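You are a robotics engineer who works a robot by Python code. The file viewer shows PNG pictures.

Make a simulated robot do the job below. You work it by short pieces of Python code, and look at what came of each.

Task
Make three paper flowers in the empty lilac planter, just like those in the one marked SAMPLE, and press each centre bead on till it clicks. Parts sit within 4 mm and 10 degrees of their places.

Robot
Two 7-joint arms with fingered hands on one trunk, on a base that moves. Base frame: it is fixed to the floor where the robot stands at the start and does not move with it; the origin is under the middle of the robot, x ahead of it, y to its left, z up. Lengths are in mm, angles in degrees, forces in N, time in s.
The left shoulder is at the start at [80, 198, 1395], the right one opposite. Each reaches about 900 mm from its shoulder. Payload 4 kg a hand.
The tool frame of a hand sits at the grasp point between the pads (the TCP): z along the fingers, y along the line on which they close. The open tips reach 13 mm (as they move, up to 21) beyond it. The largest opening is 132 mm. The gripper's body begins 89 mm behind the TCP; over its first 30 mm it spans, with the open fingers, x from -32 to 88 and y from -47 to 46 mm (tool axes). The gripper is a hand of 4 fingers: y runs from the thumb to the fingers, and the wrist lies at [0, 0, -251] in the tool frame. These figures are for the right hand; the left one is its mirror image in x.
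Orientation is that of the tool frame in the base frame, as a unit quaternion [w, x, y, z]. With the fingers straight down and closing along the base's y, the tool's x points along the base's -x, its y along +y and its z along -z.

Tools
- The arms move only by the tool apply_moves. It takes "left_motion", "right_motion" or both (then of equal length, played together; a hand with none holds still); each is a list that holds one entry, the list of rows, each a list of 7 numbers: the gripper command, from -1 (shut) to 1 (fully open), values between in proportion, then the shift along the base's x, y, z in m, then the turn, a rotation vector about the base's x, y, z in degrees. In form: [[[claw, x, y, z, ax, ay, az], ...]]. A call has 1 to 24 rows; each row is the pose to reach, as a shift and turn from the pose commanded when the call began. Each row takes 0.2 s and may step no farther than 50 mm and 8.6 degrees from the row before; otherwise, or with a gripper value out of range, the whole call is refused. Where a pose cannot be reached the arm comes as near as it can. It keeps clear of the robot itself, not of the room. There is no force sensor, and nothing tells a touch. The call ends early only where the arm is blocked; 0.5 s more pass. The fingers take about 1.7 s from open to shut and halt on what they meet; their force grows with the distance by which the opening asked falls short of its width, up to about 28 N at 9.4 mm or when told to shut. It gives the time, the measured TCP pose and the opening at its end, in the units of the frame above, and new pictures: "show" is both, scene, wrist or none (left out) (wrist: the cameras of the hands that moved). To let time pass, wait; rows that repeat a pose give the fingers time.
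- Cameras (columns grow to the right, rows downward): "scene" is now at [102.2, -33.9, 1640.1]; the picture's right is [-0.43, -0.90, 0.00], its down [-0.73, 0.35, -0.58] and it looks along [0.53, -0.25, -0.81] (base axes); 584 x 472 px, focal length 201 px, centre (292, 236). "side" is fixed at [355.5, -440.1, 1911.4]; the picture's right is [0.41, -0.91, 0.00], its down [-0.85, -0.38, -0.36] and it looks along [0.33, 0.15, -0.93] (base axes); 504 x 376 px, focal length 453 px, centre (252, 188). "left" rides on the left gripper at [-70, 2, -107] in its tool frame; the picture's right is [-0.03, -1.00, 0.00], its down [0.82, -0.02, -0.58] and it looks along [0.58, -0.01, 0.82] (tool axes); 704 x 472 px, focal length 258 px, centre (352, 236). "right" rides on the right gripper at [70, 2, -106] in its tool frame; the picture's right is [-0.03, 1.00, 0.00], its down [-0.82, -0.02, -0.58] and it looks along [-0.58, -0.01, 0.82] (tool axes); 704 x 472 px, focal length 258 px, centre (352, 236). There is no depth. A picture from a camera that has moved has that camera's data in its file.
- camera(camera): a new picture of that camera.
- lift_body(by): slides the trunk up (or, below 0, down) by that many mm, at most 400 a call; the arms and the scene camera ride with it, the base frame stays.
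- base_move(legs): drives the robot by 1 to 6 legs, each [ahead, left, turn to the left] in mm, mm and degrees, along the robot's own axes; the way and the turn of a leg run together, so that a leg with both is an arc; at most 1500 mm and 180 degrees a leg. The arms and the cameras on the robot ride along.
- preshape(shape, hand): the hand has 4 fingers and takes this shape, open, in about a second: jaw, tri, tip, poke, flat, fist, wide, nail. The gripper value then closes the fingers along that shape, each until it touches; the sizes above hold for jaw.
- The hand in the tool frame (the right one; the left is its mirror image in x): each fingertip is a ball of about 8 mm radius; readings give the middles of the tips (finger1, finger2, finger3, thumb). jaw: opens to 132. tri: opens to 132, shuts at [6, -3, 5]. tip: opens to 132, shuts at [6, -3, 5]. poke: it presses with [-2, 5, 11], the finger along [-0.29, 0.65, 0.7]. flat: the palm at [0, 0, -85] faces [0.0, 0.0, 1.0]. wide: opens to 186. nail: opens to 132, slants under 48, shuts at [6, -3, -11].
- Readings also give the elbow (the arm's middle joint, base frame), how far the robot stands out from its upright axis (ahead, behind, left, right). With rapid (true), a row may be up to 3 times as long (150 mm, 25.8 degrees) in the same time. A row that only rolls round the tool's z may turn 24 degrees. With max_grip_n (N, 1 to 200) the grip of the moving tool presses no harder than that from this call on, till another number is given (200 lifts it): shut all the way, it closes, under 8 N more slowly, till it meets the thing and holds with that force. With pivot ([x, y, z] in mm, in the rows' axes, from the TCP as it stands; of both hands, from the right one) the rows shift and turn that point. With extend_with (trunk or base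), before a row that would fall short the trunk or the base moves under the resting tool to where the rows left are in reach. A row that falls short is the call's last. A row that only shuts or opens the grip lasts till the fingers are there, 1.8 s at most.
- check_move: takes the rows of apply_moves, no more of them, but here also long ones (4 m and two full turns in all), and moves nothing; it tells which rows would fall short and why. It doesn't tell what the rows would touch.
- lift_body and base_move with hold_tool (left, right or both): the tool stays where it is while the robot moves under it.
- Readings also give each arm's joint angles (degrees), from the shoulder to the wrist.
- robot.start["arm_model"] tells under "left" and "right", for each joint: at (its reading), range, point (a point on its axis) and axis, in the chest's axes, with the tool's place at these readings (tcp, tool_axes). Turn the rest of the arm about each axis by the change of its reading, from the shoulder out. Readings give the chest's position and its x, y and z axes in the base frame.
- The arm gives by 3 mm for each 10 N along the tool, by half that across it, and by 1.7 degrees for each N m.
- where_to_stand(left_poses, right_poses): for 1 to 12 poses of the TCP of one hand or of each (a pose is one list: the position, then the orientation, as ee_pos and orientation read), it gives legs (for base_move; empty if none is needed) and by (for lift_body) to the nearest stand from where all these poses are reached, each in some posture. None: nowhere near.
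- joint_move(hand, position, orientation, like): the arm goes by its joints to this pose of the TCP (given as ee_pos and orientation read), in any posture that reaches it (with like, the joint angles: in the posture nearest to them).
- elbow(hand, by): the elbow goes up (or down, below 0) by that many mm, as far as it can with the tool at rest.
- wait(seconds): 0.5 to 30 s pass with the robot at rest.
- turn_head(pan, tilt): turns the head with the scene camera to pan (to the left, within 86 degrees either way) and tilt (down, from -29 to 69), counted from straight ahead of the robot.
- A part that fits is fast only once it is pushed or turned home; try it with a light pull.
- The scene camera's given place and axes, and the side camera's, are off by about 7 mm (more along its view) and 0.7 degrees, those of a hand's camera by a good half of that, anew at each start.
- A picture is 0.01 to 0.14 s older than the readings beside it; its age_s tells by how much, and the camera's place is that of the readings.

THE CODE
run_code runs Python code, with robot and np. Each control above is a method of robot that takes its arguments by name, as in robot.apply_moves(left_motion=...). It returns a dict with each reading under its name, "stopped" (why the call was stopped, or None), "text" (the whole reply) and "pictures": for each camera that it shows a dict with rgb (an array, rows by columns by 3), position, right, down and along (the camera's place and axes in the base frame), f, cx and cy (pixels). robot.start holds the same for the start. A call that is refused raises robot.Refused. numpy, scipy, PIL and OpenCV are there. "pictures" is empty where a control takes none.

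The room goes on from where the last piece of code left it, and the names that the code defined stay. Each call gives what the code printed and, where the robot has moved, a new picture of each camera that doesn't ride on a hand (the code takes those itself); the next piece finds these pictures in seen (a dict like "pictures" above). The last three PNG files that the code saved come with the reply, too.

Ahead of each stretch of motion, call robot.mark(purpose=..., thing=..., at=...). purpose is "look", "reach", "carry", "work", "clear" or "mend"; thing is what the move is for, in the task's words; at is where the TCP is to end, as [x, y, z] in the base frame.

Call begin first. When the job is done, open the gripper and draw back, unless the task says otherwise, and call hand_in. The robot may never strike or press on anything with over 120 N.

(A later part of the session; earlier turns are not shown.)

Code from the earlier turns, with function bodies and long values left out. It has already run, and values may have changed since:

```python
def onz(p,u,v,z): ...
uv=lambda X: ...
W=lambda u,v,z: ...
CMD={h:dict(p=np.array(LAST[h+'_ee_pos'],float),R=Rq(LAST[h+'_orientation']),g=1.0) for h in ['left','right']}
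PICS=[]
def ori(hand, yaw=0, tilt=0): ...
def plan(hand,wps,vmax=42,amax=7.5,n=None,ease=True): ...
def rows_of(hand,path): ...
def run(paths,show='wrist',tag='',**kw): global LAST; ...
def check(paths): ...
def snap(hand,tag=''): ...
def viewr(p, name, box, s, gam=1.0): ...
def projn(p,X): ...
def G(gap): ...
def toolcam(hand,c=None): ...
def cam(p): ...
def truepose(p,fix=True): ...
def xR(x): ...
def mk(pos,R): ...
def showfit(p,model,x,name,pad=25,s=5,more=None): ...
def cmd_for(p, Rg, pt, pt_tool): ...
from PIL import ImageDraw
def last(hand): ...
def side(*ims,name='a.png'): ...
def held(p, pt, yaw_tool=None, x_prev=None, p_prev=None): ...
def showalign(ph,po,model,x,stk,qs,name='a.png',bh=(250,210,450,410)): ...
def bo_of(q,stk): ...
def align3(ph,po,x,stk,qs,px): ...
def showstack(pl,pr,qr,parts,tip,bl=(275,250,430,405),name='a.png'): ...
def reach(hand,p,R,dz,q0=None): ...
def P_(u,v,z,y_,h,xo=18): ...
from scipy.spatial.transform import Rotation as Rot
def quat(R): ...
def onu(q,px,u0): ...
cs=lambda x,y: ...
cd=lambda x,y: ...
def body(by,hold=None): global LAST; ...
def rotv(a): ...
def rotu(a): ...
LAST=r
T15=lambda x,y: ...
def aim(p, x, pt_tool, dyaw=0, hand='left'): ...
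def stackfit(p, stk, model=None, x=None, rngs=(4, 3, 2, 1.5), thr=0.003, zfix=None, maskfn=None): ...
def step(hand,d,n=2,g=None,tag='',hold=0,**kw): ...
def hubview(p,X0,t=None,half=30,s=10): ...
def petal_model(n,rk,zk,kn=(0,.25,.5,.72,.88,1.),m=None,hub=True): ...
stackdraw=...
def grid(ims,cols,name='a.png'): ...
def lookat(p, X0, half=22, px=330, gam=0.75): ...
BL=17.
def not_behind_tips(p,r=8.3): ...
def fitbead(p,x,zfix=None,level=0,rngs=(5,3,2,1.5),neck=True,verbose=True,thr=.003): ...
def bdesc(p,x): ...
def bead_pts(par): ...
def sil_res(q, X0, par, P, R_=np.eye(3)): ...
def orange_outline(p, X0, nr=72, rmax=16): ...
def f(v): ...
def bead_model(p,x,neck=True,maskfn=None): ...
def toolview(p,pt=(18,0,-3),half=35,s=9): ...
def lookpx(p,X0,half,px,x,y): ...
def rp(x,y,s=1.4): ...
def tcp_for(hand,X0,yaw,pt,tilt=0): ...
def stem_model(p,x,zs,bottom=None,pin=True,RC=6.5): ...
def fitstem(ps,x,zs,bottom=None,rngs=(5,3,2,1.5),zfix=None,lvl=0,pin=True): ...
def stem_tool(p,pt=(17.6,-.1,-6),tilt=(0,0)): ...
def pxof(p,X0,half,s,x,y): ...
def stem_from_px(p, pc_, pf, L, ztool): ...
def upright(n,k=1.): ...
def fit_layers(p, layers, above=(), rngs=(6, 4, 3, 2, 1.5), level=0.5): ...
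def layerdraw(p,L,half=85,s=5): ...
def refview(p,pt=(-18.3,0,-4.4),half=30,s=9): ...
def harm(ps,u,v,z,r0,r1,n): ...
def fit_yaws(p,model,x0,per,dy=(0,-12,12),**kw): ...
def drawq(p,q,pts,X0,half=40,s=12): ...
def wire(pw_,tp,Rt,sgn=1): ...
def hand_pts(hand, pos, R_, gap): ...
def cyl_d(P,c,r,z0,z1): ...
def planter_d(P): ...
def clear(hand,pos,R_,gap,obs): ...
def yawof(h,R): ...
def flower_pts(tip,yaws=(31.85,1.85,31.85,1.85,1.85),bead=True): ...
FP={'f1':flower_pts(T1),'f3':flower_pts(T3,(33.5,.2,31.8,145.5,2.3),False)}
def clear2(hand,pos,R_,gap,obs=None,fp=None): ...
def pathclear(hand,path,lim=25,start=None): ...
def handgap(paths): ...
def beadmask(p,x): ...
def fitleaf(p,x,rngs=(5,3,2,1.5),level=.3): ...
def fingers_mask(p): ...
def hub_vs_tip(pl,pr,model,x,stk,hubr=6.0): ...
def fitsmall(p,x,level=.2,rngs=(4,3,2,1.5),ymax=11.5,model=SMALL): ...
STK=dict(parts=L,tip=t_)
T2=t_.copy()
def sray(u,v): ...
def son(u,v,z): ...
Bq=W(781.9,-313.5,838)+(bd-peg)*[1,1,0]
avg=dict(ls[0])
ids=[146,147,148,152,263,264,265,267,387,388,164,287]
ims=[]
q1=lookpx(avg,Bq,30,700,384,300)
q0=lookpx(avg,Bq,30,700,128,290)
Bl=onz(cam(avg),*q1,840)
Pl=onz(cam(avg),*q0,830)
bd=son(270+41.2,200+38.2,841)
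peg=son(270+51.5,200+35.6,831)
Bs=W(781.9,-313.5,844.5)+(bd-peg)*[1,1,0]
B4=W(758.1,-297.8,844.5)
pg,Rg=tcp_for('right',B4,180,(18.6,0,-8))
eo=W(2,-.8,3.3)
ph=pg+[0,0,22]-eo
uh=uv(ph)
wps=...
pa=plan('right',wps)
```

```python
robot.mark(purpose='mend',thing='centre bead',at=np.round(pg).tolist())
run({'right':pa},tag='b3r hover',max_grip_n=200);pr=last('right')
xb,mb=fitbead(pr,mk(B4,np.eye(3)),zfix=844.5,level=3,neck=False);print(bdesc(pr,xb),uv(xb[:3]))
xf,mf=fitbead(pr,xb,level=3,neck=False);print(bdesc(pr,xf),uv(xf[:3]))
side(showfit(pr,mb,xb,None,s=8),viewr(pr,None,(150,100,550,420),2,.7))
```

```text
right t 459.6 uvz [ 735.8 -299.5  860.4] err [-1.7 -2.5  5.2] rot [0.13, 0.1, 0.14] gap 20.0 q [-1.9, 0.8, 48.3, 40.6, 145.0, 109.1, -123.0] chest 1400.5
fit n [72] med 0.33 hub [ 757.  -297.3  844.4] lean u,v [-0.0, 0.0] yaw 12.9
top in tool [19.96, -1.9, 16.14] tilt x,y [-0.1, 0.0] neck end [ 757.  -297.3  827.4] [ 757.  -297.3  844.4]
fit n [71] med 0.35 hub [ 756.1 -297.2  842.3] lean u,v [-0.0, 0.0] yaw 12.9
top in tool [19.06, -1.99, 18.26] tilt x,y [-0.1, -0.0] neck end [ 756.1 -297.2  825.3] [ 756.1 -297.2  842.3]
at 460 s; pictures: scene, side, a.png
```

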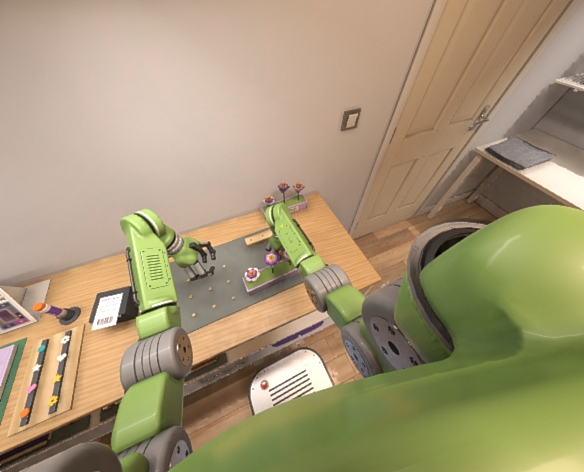

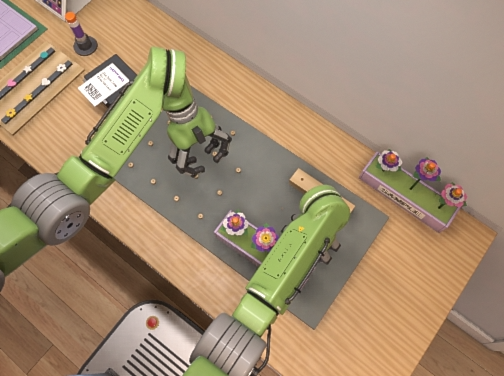

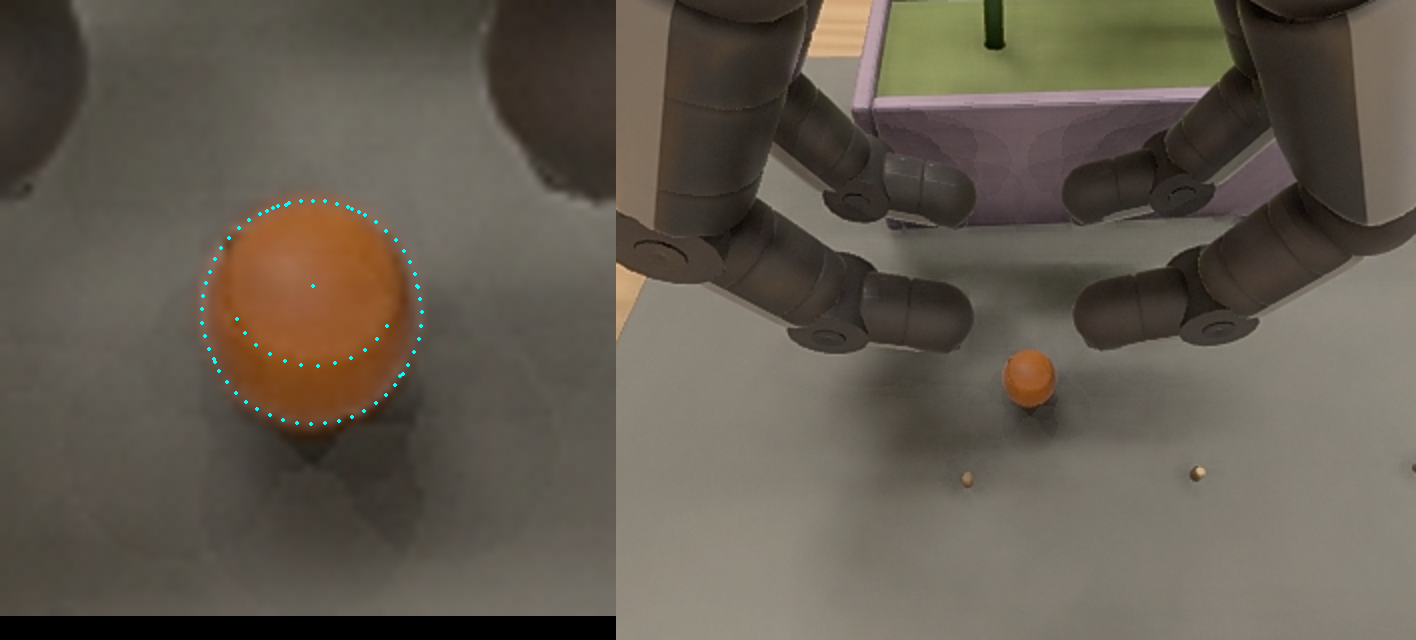

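```python
p1,R1=aim(pr,xb,(18.8,0,-7.6),0,'right');print(uv(p1-CMD['right']['p']))
pa=plan('right',[(p1+[0,0,13],R1,G(22)),(p1,R1,G(22))],n=3,ease=False);pathclear('right',pa,30)
run({'right':pa},tag='b3r down');pr=last('right')
xb,mb=fitbead(pr,xb,zfix=844.5,level=3,neck=False);print(bdesc(pr,xb),uv(xb[:3]))
xf,mf=fitbead(pr,xb,level=3,neck=False);print(bdesc(pr,xf),uv(xf[:3]))
x2,m2=fitbead(PICS[262],mk(truepose(PICS[262])[0]+truepose(PICS[262])[1]@np.array([18.2,0,-8.6]),np.eye(3)),level=3,neck=False);print('b2',bdesc(PICS[262],x2))
grid([toolview(p,(18,0,-5),36,8) for p in(pr,PICS[262],PICS[145],PICS[386])],2)
```

```text
[  1.1   1.9 -23.7]
right {'lv2': (21.3, 0.25), 'pin2': (19.4, 3), 'planter': (15.1, 0.25), 'f3': (15.3, 0.25)}
right t 460.5 uvz [ 739.4 -298.5  834.2] err [ 0.8 -3.4  2.7] rot [0.11, -0.01, 0.14] gap 20.0 q [-2.0, 3.7, 43.3, 39.0, 147.6, 103.8, -120.2] chest 1400.5
fit n [69] med 0.3 hub [ 757.1 -296.7  844.5] lean u,v [-0.1, 0.0] yaw 12.9
top in tool [17.65, -0.73, -8.93] tilt x,y [-0.1, -0.0] neck end [ 757.1 -296.7  827.5] [ 757.1 -296.7  844.5]
fit n [69] med 0.32 hub [ 756.9 -296.7  844.1] lean u,v [-0.1, -0.0] yaw 12.8
top in tool [17.44, -0.75, -8.5] tilt x,y [-0.1, -0.0] neck end [ 756.9 -296.7  827.1] [ 756.9 -296.7  844.1]
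fit n [78] med 0.29 hub [ 781.9 -254.4  847. ] lean u,v [-0.0, 0.0] yaw 13.0
b2 top in tool [18.37, -0.26, -7.74] tilt x,y [-0.2, -0.0] neck end [ 781.9 -254.4  830. ]
at 461 s; pictures: scene, side, a.png
```

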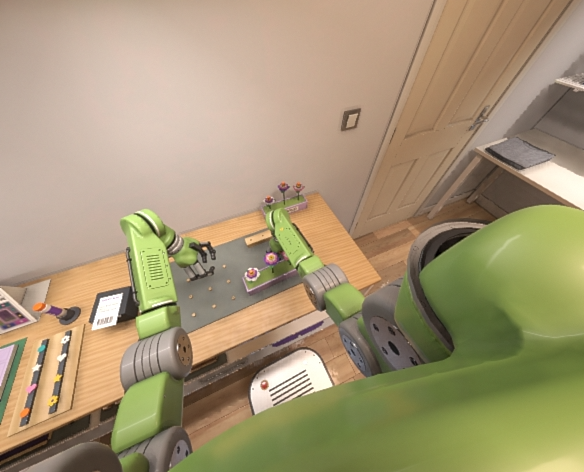

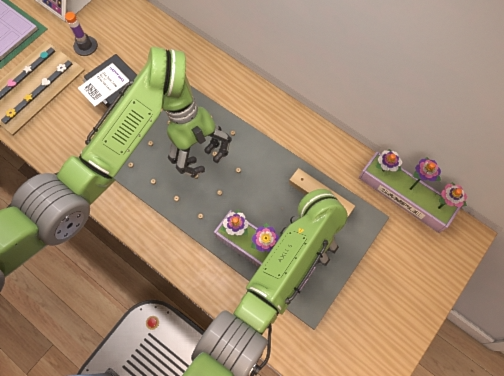

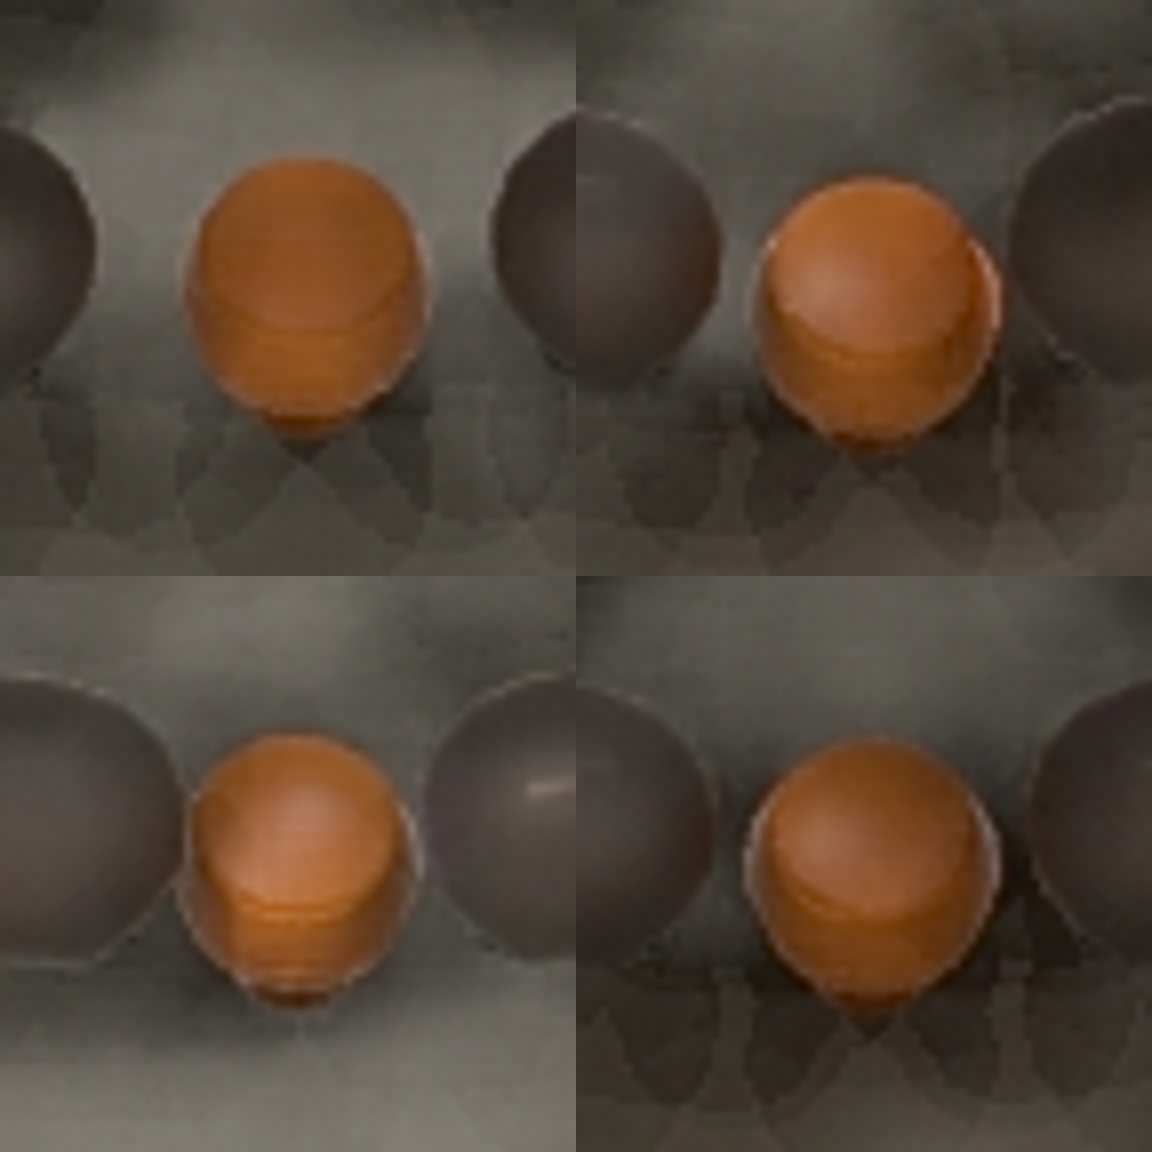

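```python
xm=xf.copy();xm[:3]=(xf[:3]+xb[:3])/2
p1,R1=aim(pr,xm,(18.6,-0.1,-7.8),0,'right');print(uv(p1-CMD['right']['p']))
run({'right':[(p1,R1,G(17))]*2},tag='b3r trim');pr=last('right')
xb,mb=fitbead(pr,xb,zfix=844.5,level=3,neck=False);print(bdesc(pr,xb),uv(xb[:3]))
xf,mf=fitbead(pr,xb,level=3,neck=False);print(bdesc(pr,xf),uv(xf[:3]));print(LAST['right_fingertips'])
grid([toolview(p,(18,0,-5),36,8) for p in(pr,PICS[262])],2)
```

```text
[-1.1  0.6  0.9]
right t 461.4 uvz [ 739.9 -296.6  835.6] err [ 2.3 -2.1  3.2] rot [0.11, -0.01, 0.14] gap 15.5 q [-2.2, 3.5, 43.5, 39.2, 147.5, 104.0, -120.1] chest 1400.5
fit n [48] med 0.16 hub [ 757.5 -296.2  845.8] lean u,v [-0.0, 0.0] yaw 12.9
top in tool [18.46, 0.29, -9.11] tilt x,y [-0.1, -0.1] neck end [ 757.5 -296.2  828.8] [ 757.5 -296.2  845.8]
fit n [48] med 0.18 hub [ 757.7 -296.2  846.2] lean u,v [-0.0, 0.0] yaw 12.9
top in tool [18.69, 0.32, -9.55] tilt x,y [-0.1, -0.1] neck end [ 757.7 -296.2  829.2] [ 757.7 -296.2  846.2]
[[19.2, 13.7, -12.2], [-17.7, 13.7, -12.2], [-17.2, -13.1, -11.7], [19.3, -14.0, -11.8]]
at 462 s; pictures: scene, side, a.png
```

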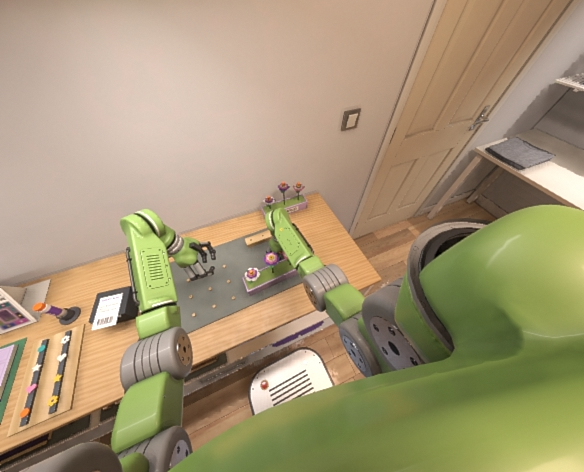

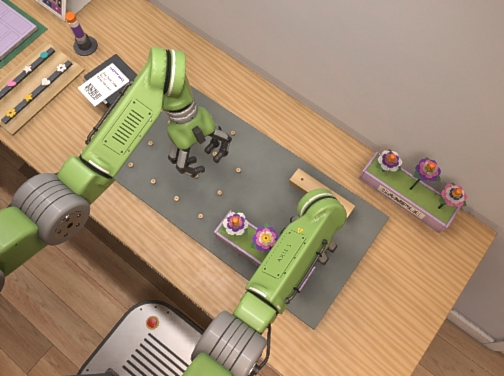

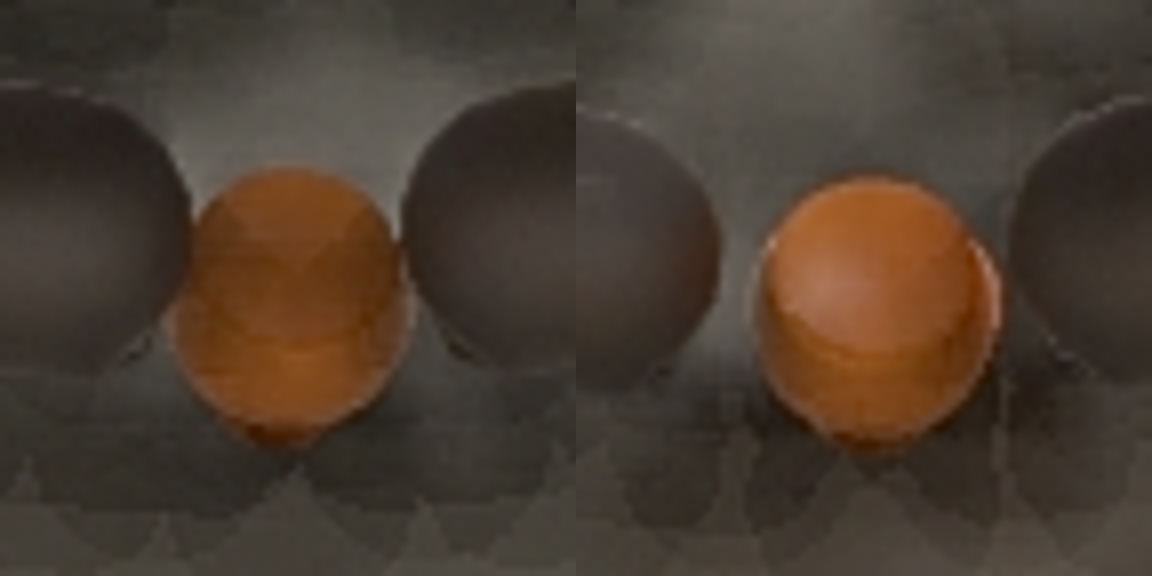

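```python
c=CMD['right']
run({'right':[(c['p'],c['R'],-1.0)]},tag='b3r shut',max_grip_n=1.5);pr=last('right')
xf,mf=fitbead(pr,xf,level=.3,neck=True);print(bdesc(pr,xf),uv(xf[:3]));print(LAST['right_fingertips'])
grid([toolview(p,(18,0,-5),30,8) for p in(pr,PICS[263],PICS[146],PICS[387])],4)
```

```text
right t 462.5 uvz [ 739.8 -296.6  835.6] err [ 2.2 -2.1  3.2] rot [0.11, -0.01, 0.14] gap 6.2 q [-2.2, 3.4, 43.6, 39.2, 147.5, 104.0, -120.2] chest 1400.4
fit n [57] med 0.18 hub [ 758.1 -295.8  846.9] lean u,v [-0.3, 1.1] yaw 12.9
top in tool [19.22, -0.07, -10.2] tilt x,y [-0.3, -1.2] neck end [ 758.2 -296.2  829.9] [ 758.1 -295.8  846.9]
[[18.7, 12.6, -11.7], [-17.7, 7.5, -10.2], [-18.0, -7.5, -10.0], [19.6, -14.4, -10.7]]
at 463 s; pictures: scene, side, a.png
```

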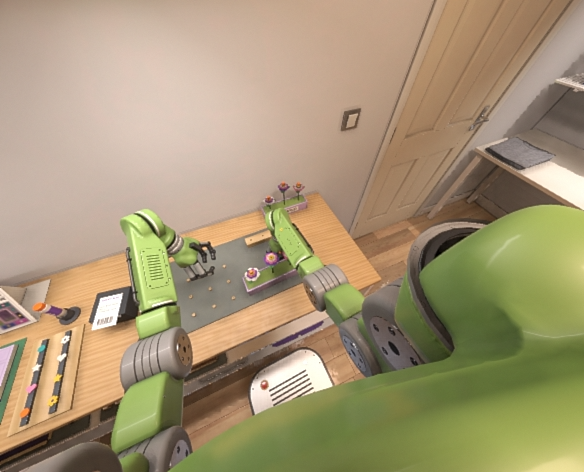

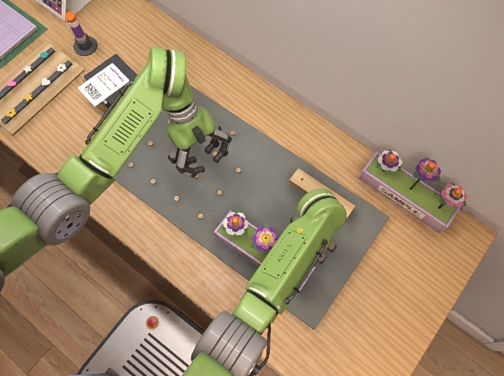

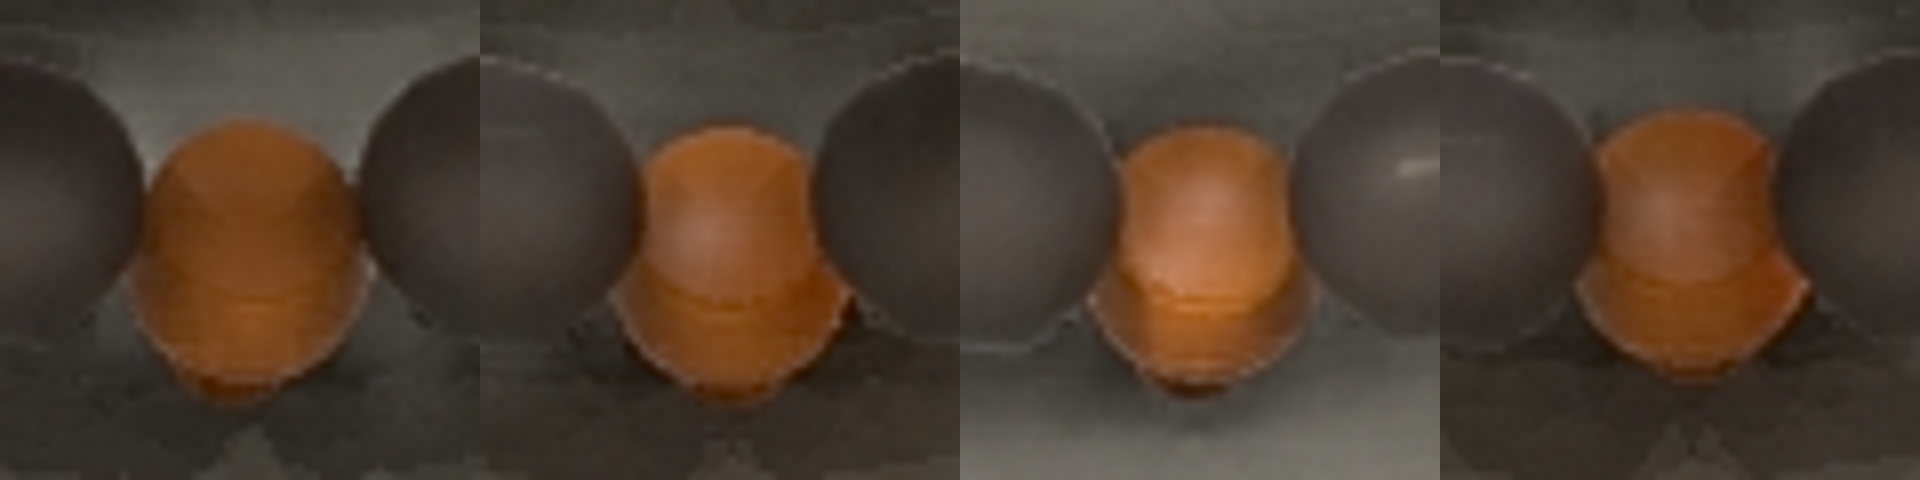

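```python
robot.mark(purpose='carry',thing='centre bead',at=np.round(T2+[0,0,12]).tolist())
pc=pr;step('right',np.array([0,0,10.]),n=2,tag='b3r lift');pr=last('right')
xf,mf=fitbead(pr,held(pr,None,x_prev=xf,p_prev=pc),level=.3,neck=True);print(bdesc(pr,xf),uv(xf[:3]));print(LAST['right_fingertips'])
grid([toolview(p,(18,0,-5),30,8) for p in(pr,pc,PICS[264])]+[showfit(pr,mf,xf,None,s=6)],4)
```

```text
right t 463.4 uvz [ 739.4 -295.3  846.1] err [ 1.8 -0.9  3.7] rot [0.11, -0.01, 0.14] gap 4.9 q [-2.3, 2.5, 45.3, 39.9, 146.6, 106.0, -121.0] chest 1400.5
fit n [45] med 0.28 hub [ 756.2 -296.   852.2] lean u,v [3.8, 2.2] yaw 12.8
top in tool [17.69, 0.04, -7.32] tilt x,y [3.8, -2.3] neck end [ 755.  -296.6  835.3] [ 756.2 -296.   852.2]
[[18.7, 12.6, -11.7], [-17.7, 7.4, -11.1], [-17.9, -7.2, -10.2], [18.5, -12.0, -10.8]]
at 463 s; pictures: scene, side, a.png
```

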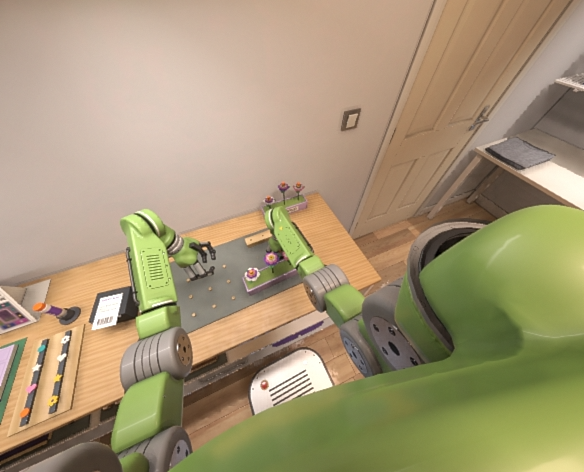

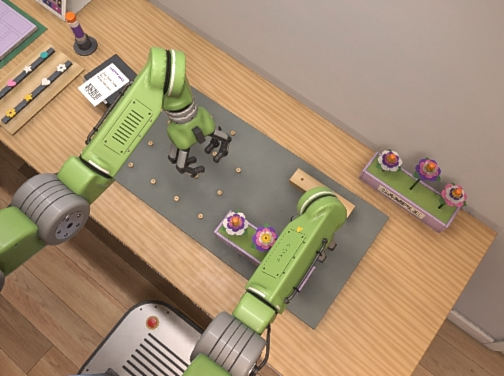

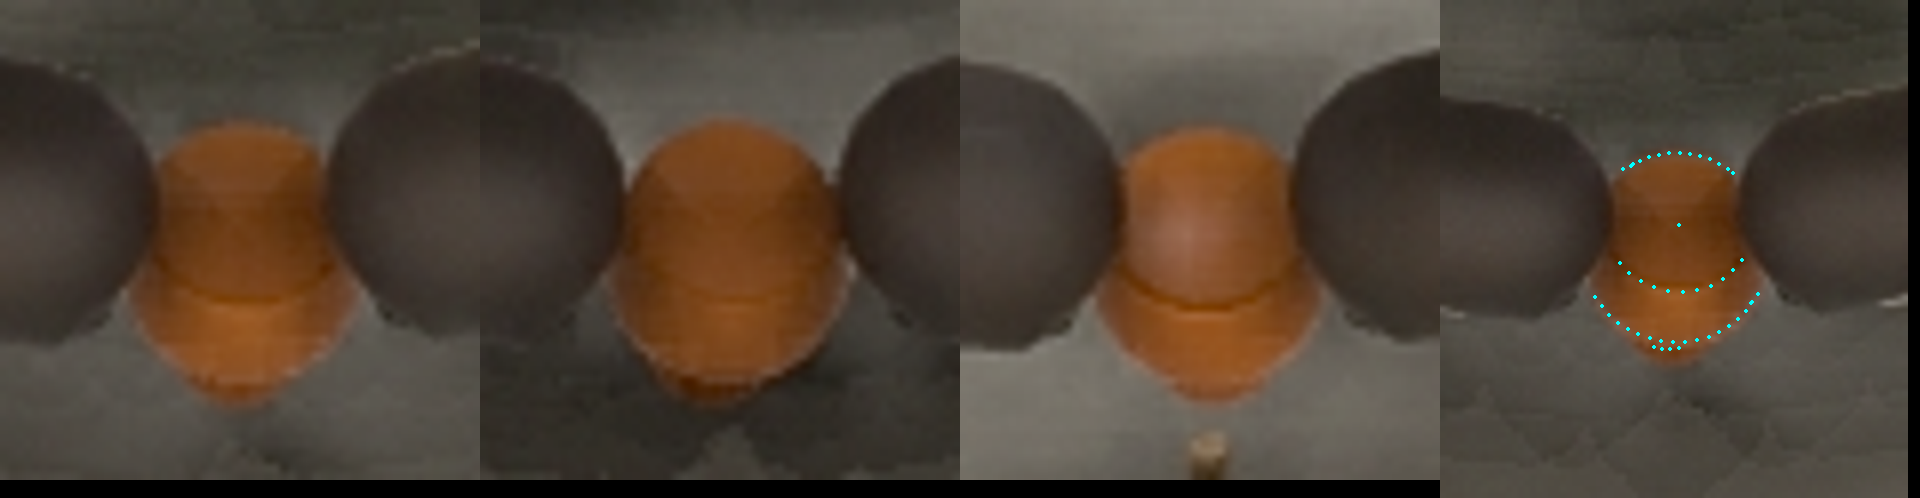

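```python
p0=pr;LAST=robot.wait(seconds=1.0);pr=snap('right','b3r wait');print(LAST['right_fingertips'],LAST['time_s'])
xf,mf=fitbead(pr,xf,level=.3,neck=True);print(bdesc(pr,xf),uv(xf[:3]))
def rawcrop(p,s=10):
    c=np.array([704,472])-projn(toolcam('right'),np.array([18,0,-5.]));b=(int(c[0])-26,int(c[1])-26,int(c[0])+26,int(c[1])+26)
    return viewr(p,None,b,s,.7)
ims=[rawcrop(p,9) for p in(p0,pr,PICS[264],PICS[265],PICS[387],PICS[388],PICS[147],PICS[148])]
for im in ims:
    d=ImageDraw.Draw(im)
    for y in(100,400): d.line([(0,y),(im.width,y)],fill=(0,255,255))
    d.line([(im.width//2,0),(im.width//2,im.height)],fill=(0,255,255))
grid(ims,4)
```

```text
[[18.7, 12.6, -11.7], [-17.7, 7.4, -11.1], [-17.9, -7.2, -10.2], [18.5, -12.0, -10.8]] 464.4
fit n [45] med 0.29 hub [ 756.6 -295.9  852.4] lean u,v [4.1, 2.4] yaw 12.8
top in tool [17.86, -0.0, -7.55] tilt x,y [4.0, -2.5] neck end [ 755.4 -296.7  835.5] [ 756.6 -295.9  852.4]
at 464 s; pictures: scene, side, a.png
```

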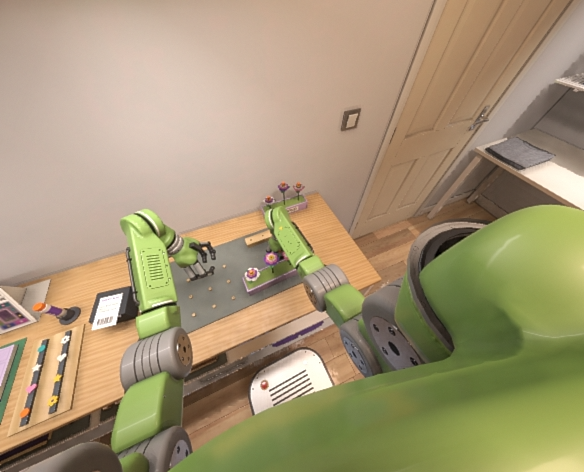

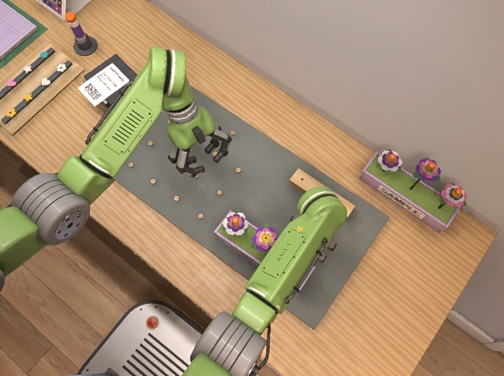

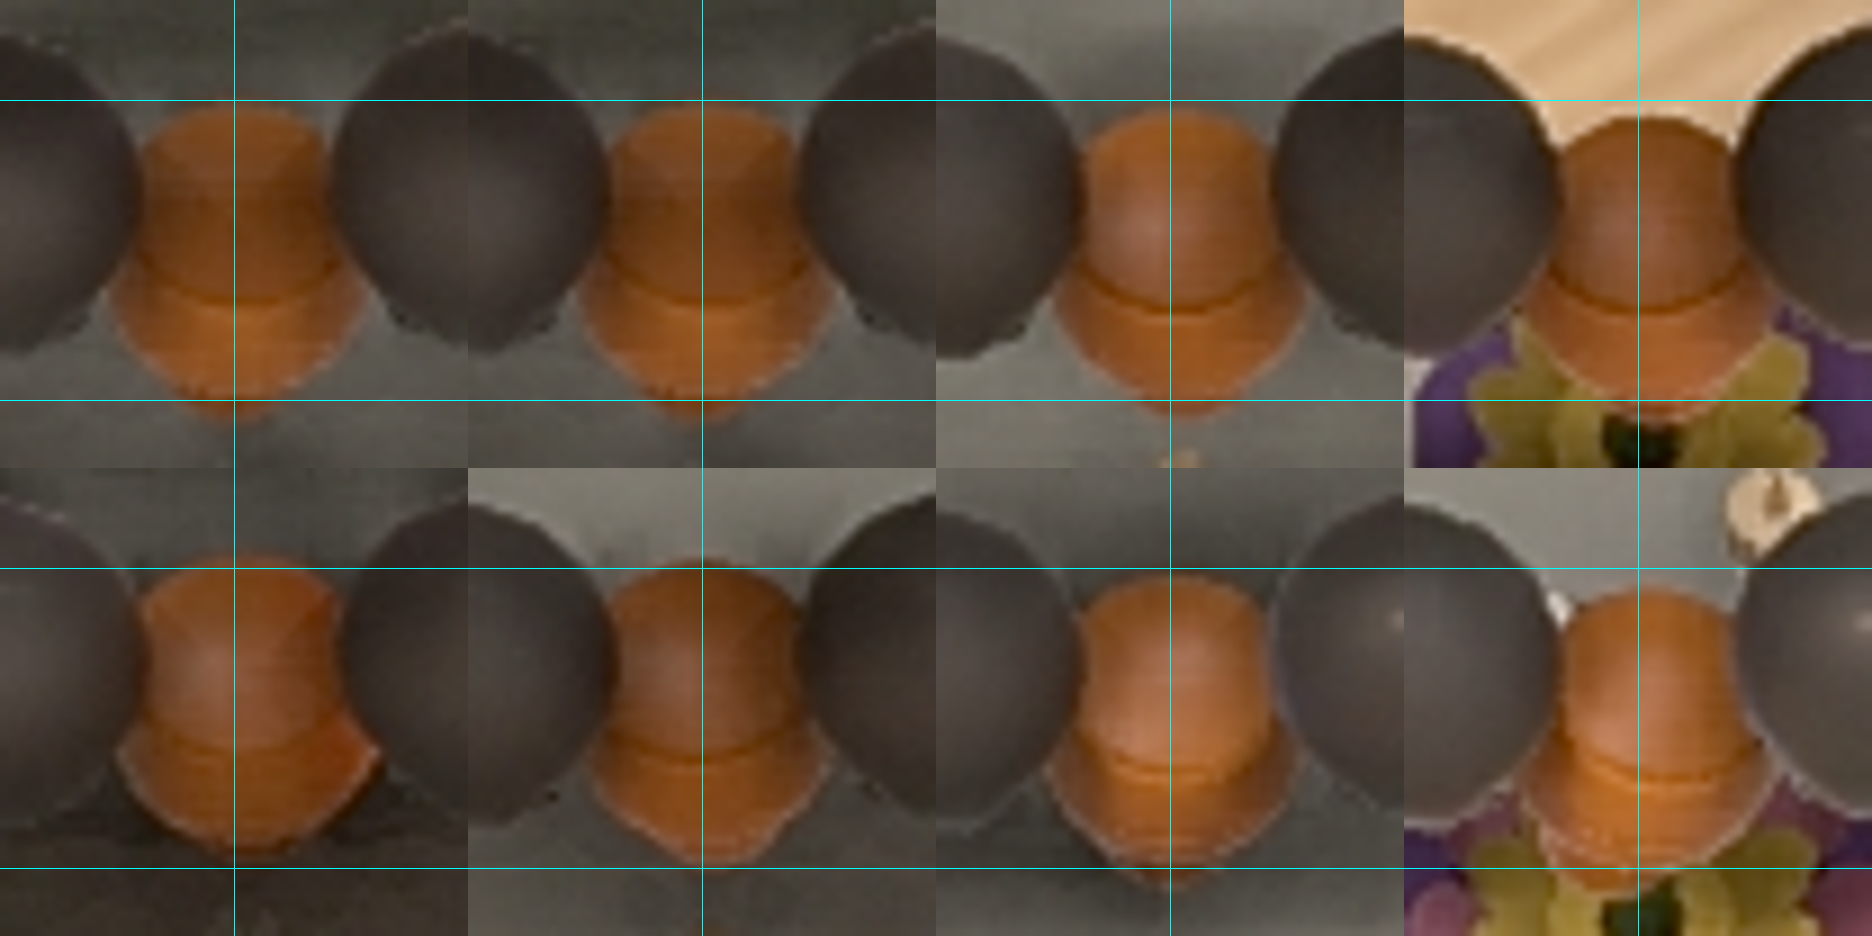

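```python
neck_t=np.array([18.3,.6,8.2])
eo=W(2.3,-.3,3.3)
Rg=ori('right',152);p1=T2+[0,0,11]-Rg@neck_t-eo+W(.5,-1.3,0);print(uv(p1))
c=CMD['right'];u0=uv(c['p'])
wps=[(W(u0[0]+5,u0[1]+1,900),None,-1),(W(u0[0]+6,u0[1]+3,985),None,-1),(W(715,-272,1040),ori('right',170),-1),(W(uv(p1)[0]+18,uv(p1)[1]-12,p1[2]+9),ori('right',156),-1),(p1,Rg,-1)]
pa=plan('right',wps,vmax=25,amax=5);print(len(pa),[np.round(uv(a[0])).tolist() for a in pa]);pathclear('right',pa,60);handgap({'right':pa});r_=robot.check_move(right_motion=rows_of('right',pa));print(r_['text'])
assert 'every row is in reach' in r_['text']
pc=pr;xc=xf.copy()
run({'right':pa},tag='b3r over');pr=last('right');pl=snap('left','b3r over L')
tp,Rt=truepose(pr);xf,mf=fitbead(pr,mk(tp+Rt@np.array([18.4,0,-8.6]),np.eye(3)),level=.3,neck=True);print(bdesc(pr,xf),uv(xf[:3]))
tR=stackfit(pr,STK,maskfn=beadmask(pr,xf))
side(showfit(pr,mf,xf,None,s=7),stackdraw(pr,STK,tR,half=70,s=4),lookat(pl,T2+[0,0,8],25,600))
```

```text
[ 636.2 -221.  1025.6]
14 [[739.0, -294.0, 856.0], [741.0, -294.0, 879.0], [743.0, -293.0, 903.0], [743.0, -293.0, 926.0], [744.0, -293.0, 950.0], [744.0, -292.0, 973.0], [742.0, -290.0, 996.0], [733.0, -284.0, 1021.0], [720.0, -275.0, 1039.0], [704.0, -265.0, 1040.0], [684.0, -252.0, 1038.0], [663.0, -239.0, 1036.0], [644.0, -226.0, 1031.0], [636.0, -221.0, 1026.0]]
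right {'stem2': (15.7, 14), 'lv2': (20.7, 0.25), 'pin2': (28.4, 0.25), 'top2': (18.6, 14), 'planter': (13.9, 0.25), 'f3': (15.6, 0.25), 'f2': (19.7, 14)}
hand gap [191, 190, 186, 178, 173, 171, 171, 168, 165, 160, 153, 147, 136, 131]
every row is in reach
right fingertips at the last pose, as now bent (base frame): [[576.0, -381.0, 1040.0], [553.0, -353.0, 1040.0], [562.0, -343.0, 1040.0], [593.0, -363.0, 1040.0]]
right t 467.6 uvz [ 637.5 -222.9 1029. ] err [ 1.3 -1.9  3.4] rot [0.21, -0.08, 0.29] gap 4.9 q [-14.4, -29.4, 85.0, 58.9, 116.7, 152.0, -110.8] chest 1400.7
fit n [57] med 0.27 hub [ 652.6 -230.1 1038.8] lean u,v [-2.6, 3.1] yaw 13.0
top in tool [17.53, -0.02, -7.41] tilt x,y [-3.8, -1.7] neck end [ 653.3 -231.  1021.8] [ 652.6 -230.1 1038.8]
  stack right tip [654.25, -229.07, 1010.25] inl 344 / 451
at 468 s; pictures: scene, side, a.png
```

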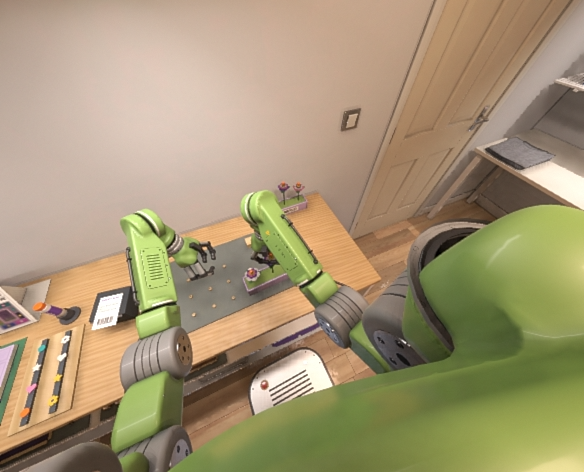

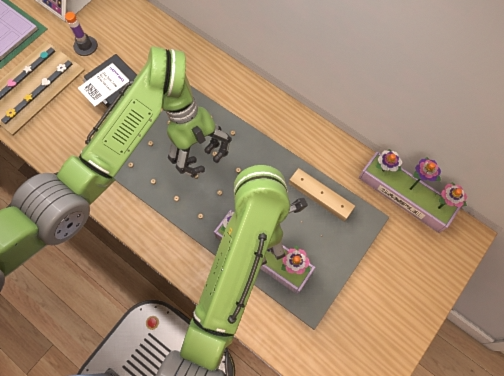

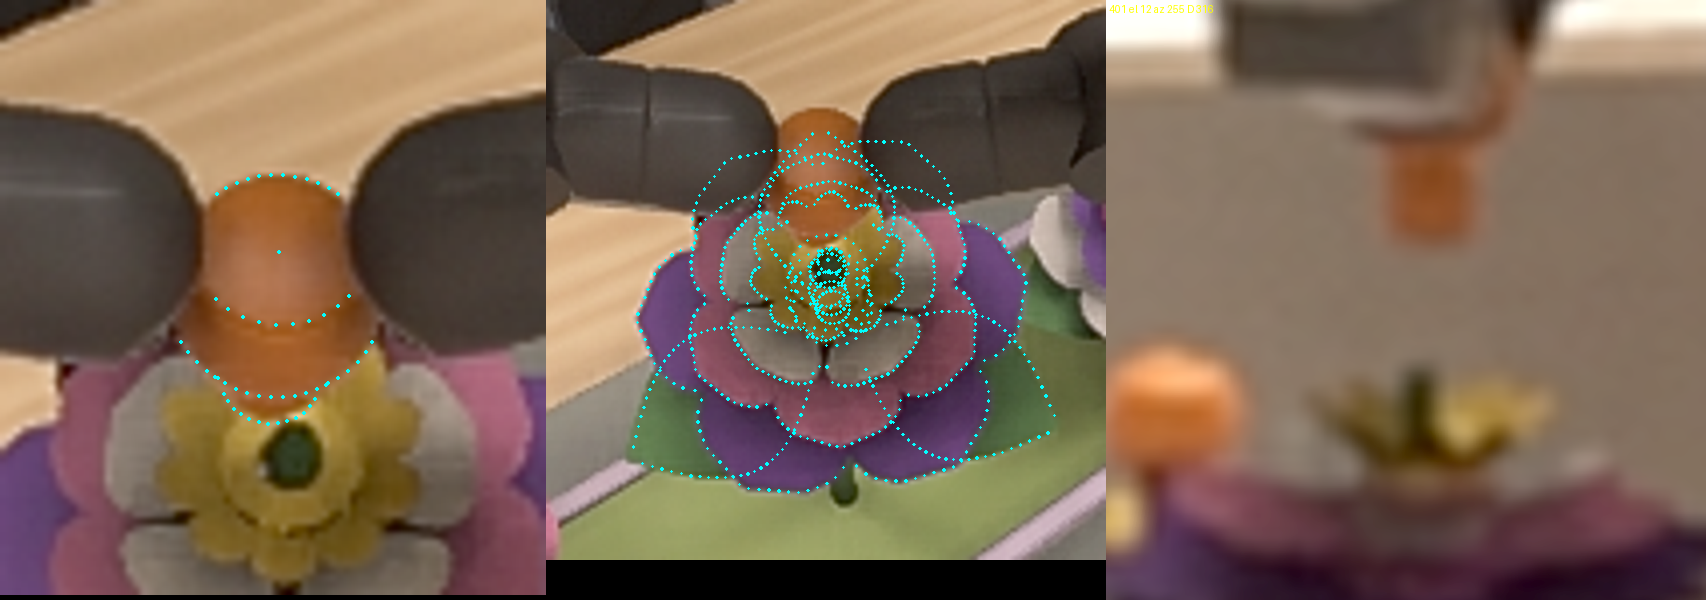

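```python
def leftoff(pl,X0,zn,zp,half=14,px=560):
    a=np.array(lookat(pl,X0,half,px,1.)).astype(float);k=px/(2*half);xs=(np.arange(px)+.5-px/2)/k;out=[]
    for z_,mode in((zn,'neck'),(zp,'pin')):
        y=int(px/2-z_*k*.978);row=a[y-int(k):y+int(k)].mean(0)
        f=(row[:,0]-row[:,2])/row.sum(1) if mode=='neck' else -row[:,0]
        w=np.abs(xs)<(8 if mode=='neck' else 4.5);b_=np.percentile(f[w],10);g=np.clip(f-b_-.3*(f[w].max()-b_),0,None)*w
        out.append(round(float((g*xs).sum()/g.sum()),2))
    return out
for zn,zp in((15,-1.5),(17,-1),(16,-2)): print(leftoff(pl,T2+[0,0,6],zn-6,zp-6))
tp,Rt=truepose(pr);neck=xf[:3]-BL*xR(xf)[:,2];neck_t=Rt.T@(neck-tp);print(neck_t)
a=xR(xf)[:,2];b_=W(np.radians(-1.),np.radians(-.4),1);b_/=np.linalg.norm(b_);D=Rot.from_rotvec(np.cross(a,b_)).as_matrix()
p1,R1=cmd_for(pr,D@Rt,neck+W(1.3,1.7,-7),neck_t);print(uv(p1-CMD['right']['p']))
pa=plan('right',[(p1,R1,-1)],n=2,ease=False);r_=robot.check_move(right_motion=rows_of('right',pa));print(r_['text'])
assert 'every row is in reach' in r_['text']
pc=pr;xc=xf.copy()
run({'right':pa},tag='b3r upright');pr=last('right');pl=snap('left','b3r upright L')
xh=held(pr,None,x_prev=xc,p_prev=pc);print('held',bdesc(pr,xh))
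xf,mf=fitbead(pr,xh,level=.3,neck=True);print(bdesc(pr,xf),uv(xf[:3]))
tR=stackfit(pr,STK,maskfn=beadmask(pr,xf))
side(showfit(pr,mf,xf,None,s=7),stackdraw(pr,STK,tR,half=70,s=4),lookat(pl,T2+[0,0,8],25,600))
```

```text
[2.14, -0.34]
[2.17, -0.15]
[2.16, -0.48]
[18.6  0.5  9.5]
[ 1.6  1.1 -6. ]
every row is in reach
right fingertips at the last pose, as now bent (base frame): [[579.0, -381.0, 1032.0], [555.0, -353.0, 1035.0], [564.0, -343.0, 1035.0], [595.0, -363.0, 1033.0]]
right t 468.3 uvz [ 639.  -221.8 1023.9] err [ 1.2 -1.9  4.3] rot [-0.03, 0.25, 0.29] gap 4.9 q [-12.1, -27.4, 83.1, 57.9, 120.3, 152.3, -111.9] chest 1400.7
held top in tool [17.53, -0.02, -7.41] tilt x,y [-3.8, -1.7] neck end [ 654.7 -229.  1013.5]
fit n [58] med 0.32 hub [ 654.8 -229.5 1031.2] lean u,v [-0.8, -1.1] yaw 12.9
top in tool [17.96, 0.22, -8.1] tilt x,y [-3.4, -0.8] neck end [ 655.  -229.2 1014.2] [ 654.8 -229.5 1031.2]
  stack right tip [653.61, -228.74, 1009.67] inl 306 / 438
at 468 s; pictures: scene, side, a.png
```

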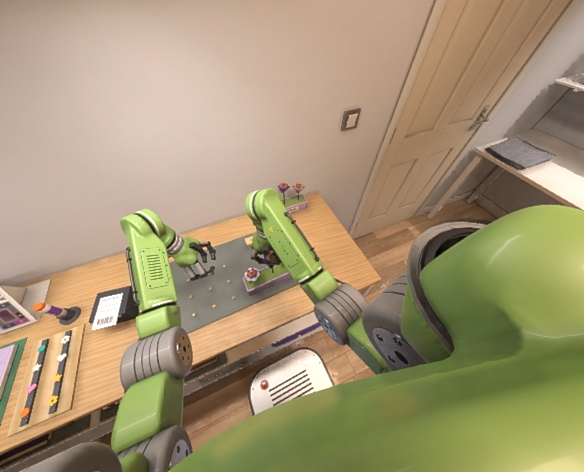

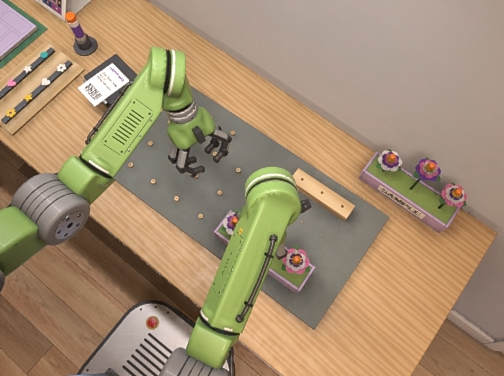

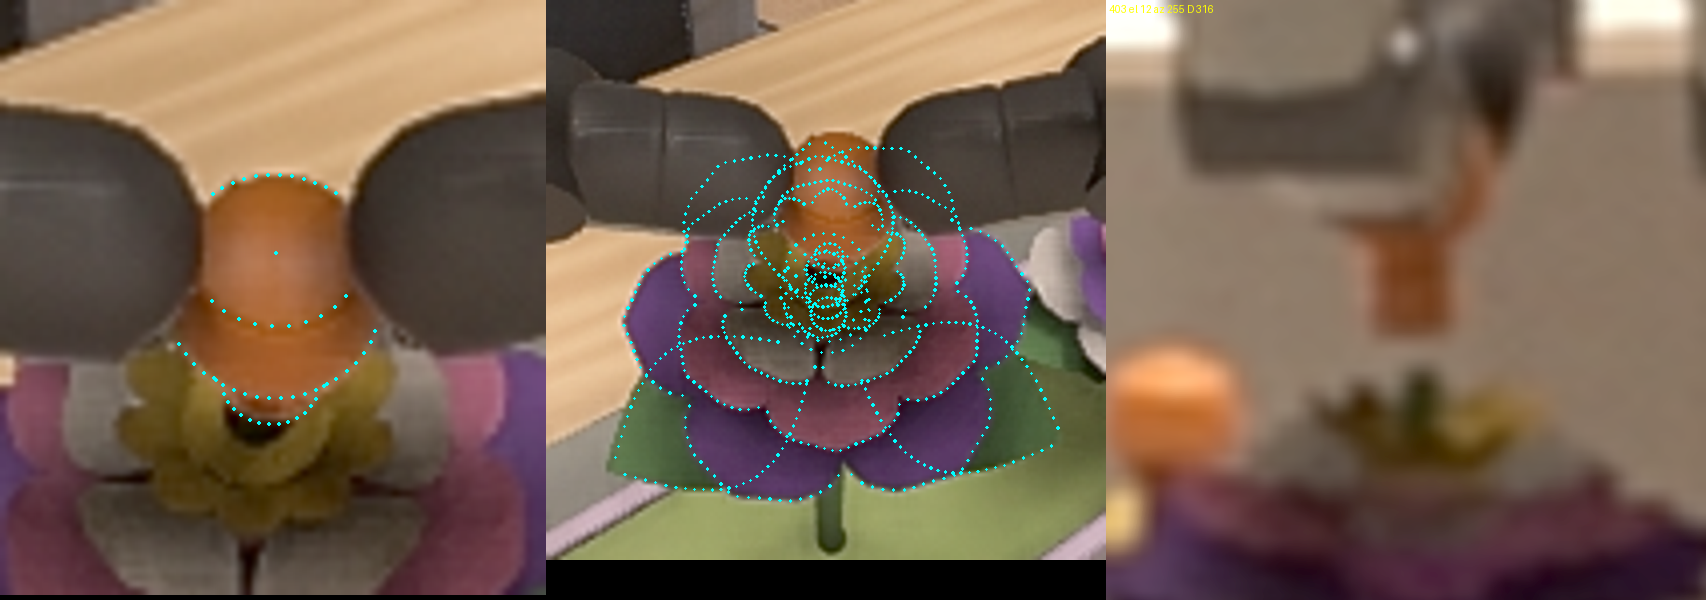

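```python
pc=pr;xc=xf.copy();c=CMD['right']
pa=plan('right',[(c['p']+W(-1.0,.15,-1.5),None,-1),(c['p']+W(-1.0,.15,-4.0),None,-1)],n=2,ease=False)
run({'right':pa},tag='b3r enter');pr=last('right');pl=snap('left','b3r enter L')
xh=held(pr,None,x_prev=xc,p_prev=pc);print('held',bdesc(pr,xh))
xf,mf=fitbead(pr,xh,level=.3,neck=True);print(bdesc(pr,xf),uv(xf[:3]))
tR=stackfit(pr,STK,maskfn=beadmask(pr,xf))
side(showfit(pr,mf,xf,None,s=7),toolview(pr,(18,0,3),35,8),lookat(pl,T2+[0,0,8],25,600))
```

```text
right t 468.9 uvz [ 637.6 -220.8 1020. ] err [ 0.9 -1.1  4.4] rot [-0.04, 0.25, 0.19] gap 4.9 q [-12.1, -27.4, 81.9, 58.8, 121.0, 151.5, -111.1] chest 1400.6
held top in tool [17.96, 0.22, -8.1] tilt x,y [-3.4, -0.8] neck end [ 653.8 -230.3 1009. ]
fit n [54] med 0.31 hub [ 655.9 -232.2 1030.8] lean u,v [0.3, -1.8] yaw 12.9
top in tool [20.48, 0.39, -13.1] tilt x,y [-2.1, -0.7] neck end [ 655.8 -231.7 1013.8] [ 655.9 -232.2 1030.8]
  stack right tip [653.35, -230.02, 1009.16] inl 267 / 423
at 469 s; pictures: scene, side, a.png
```

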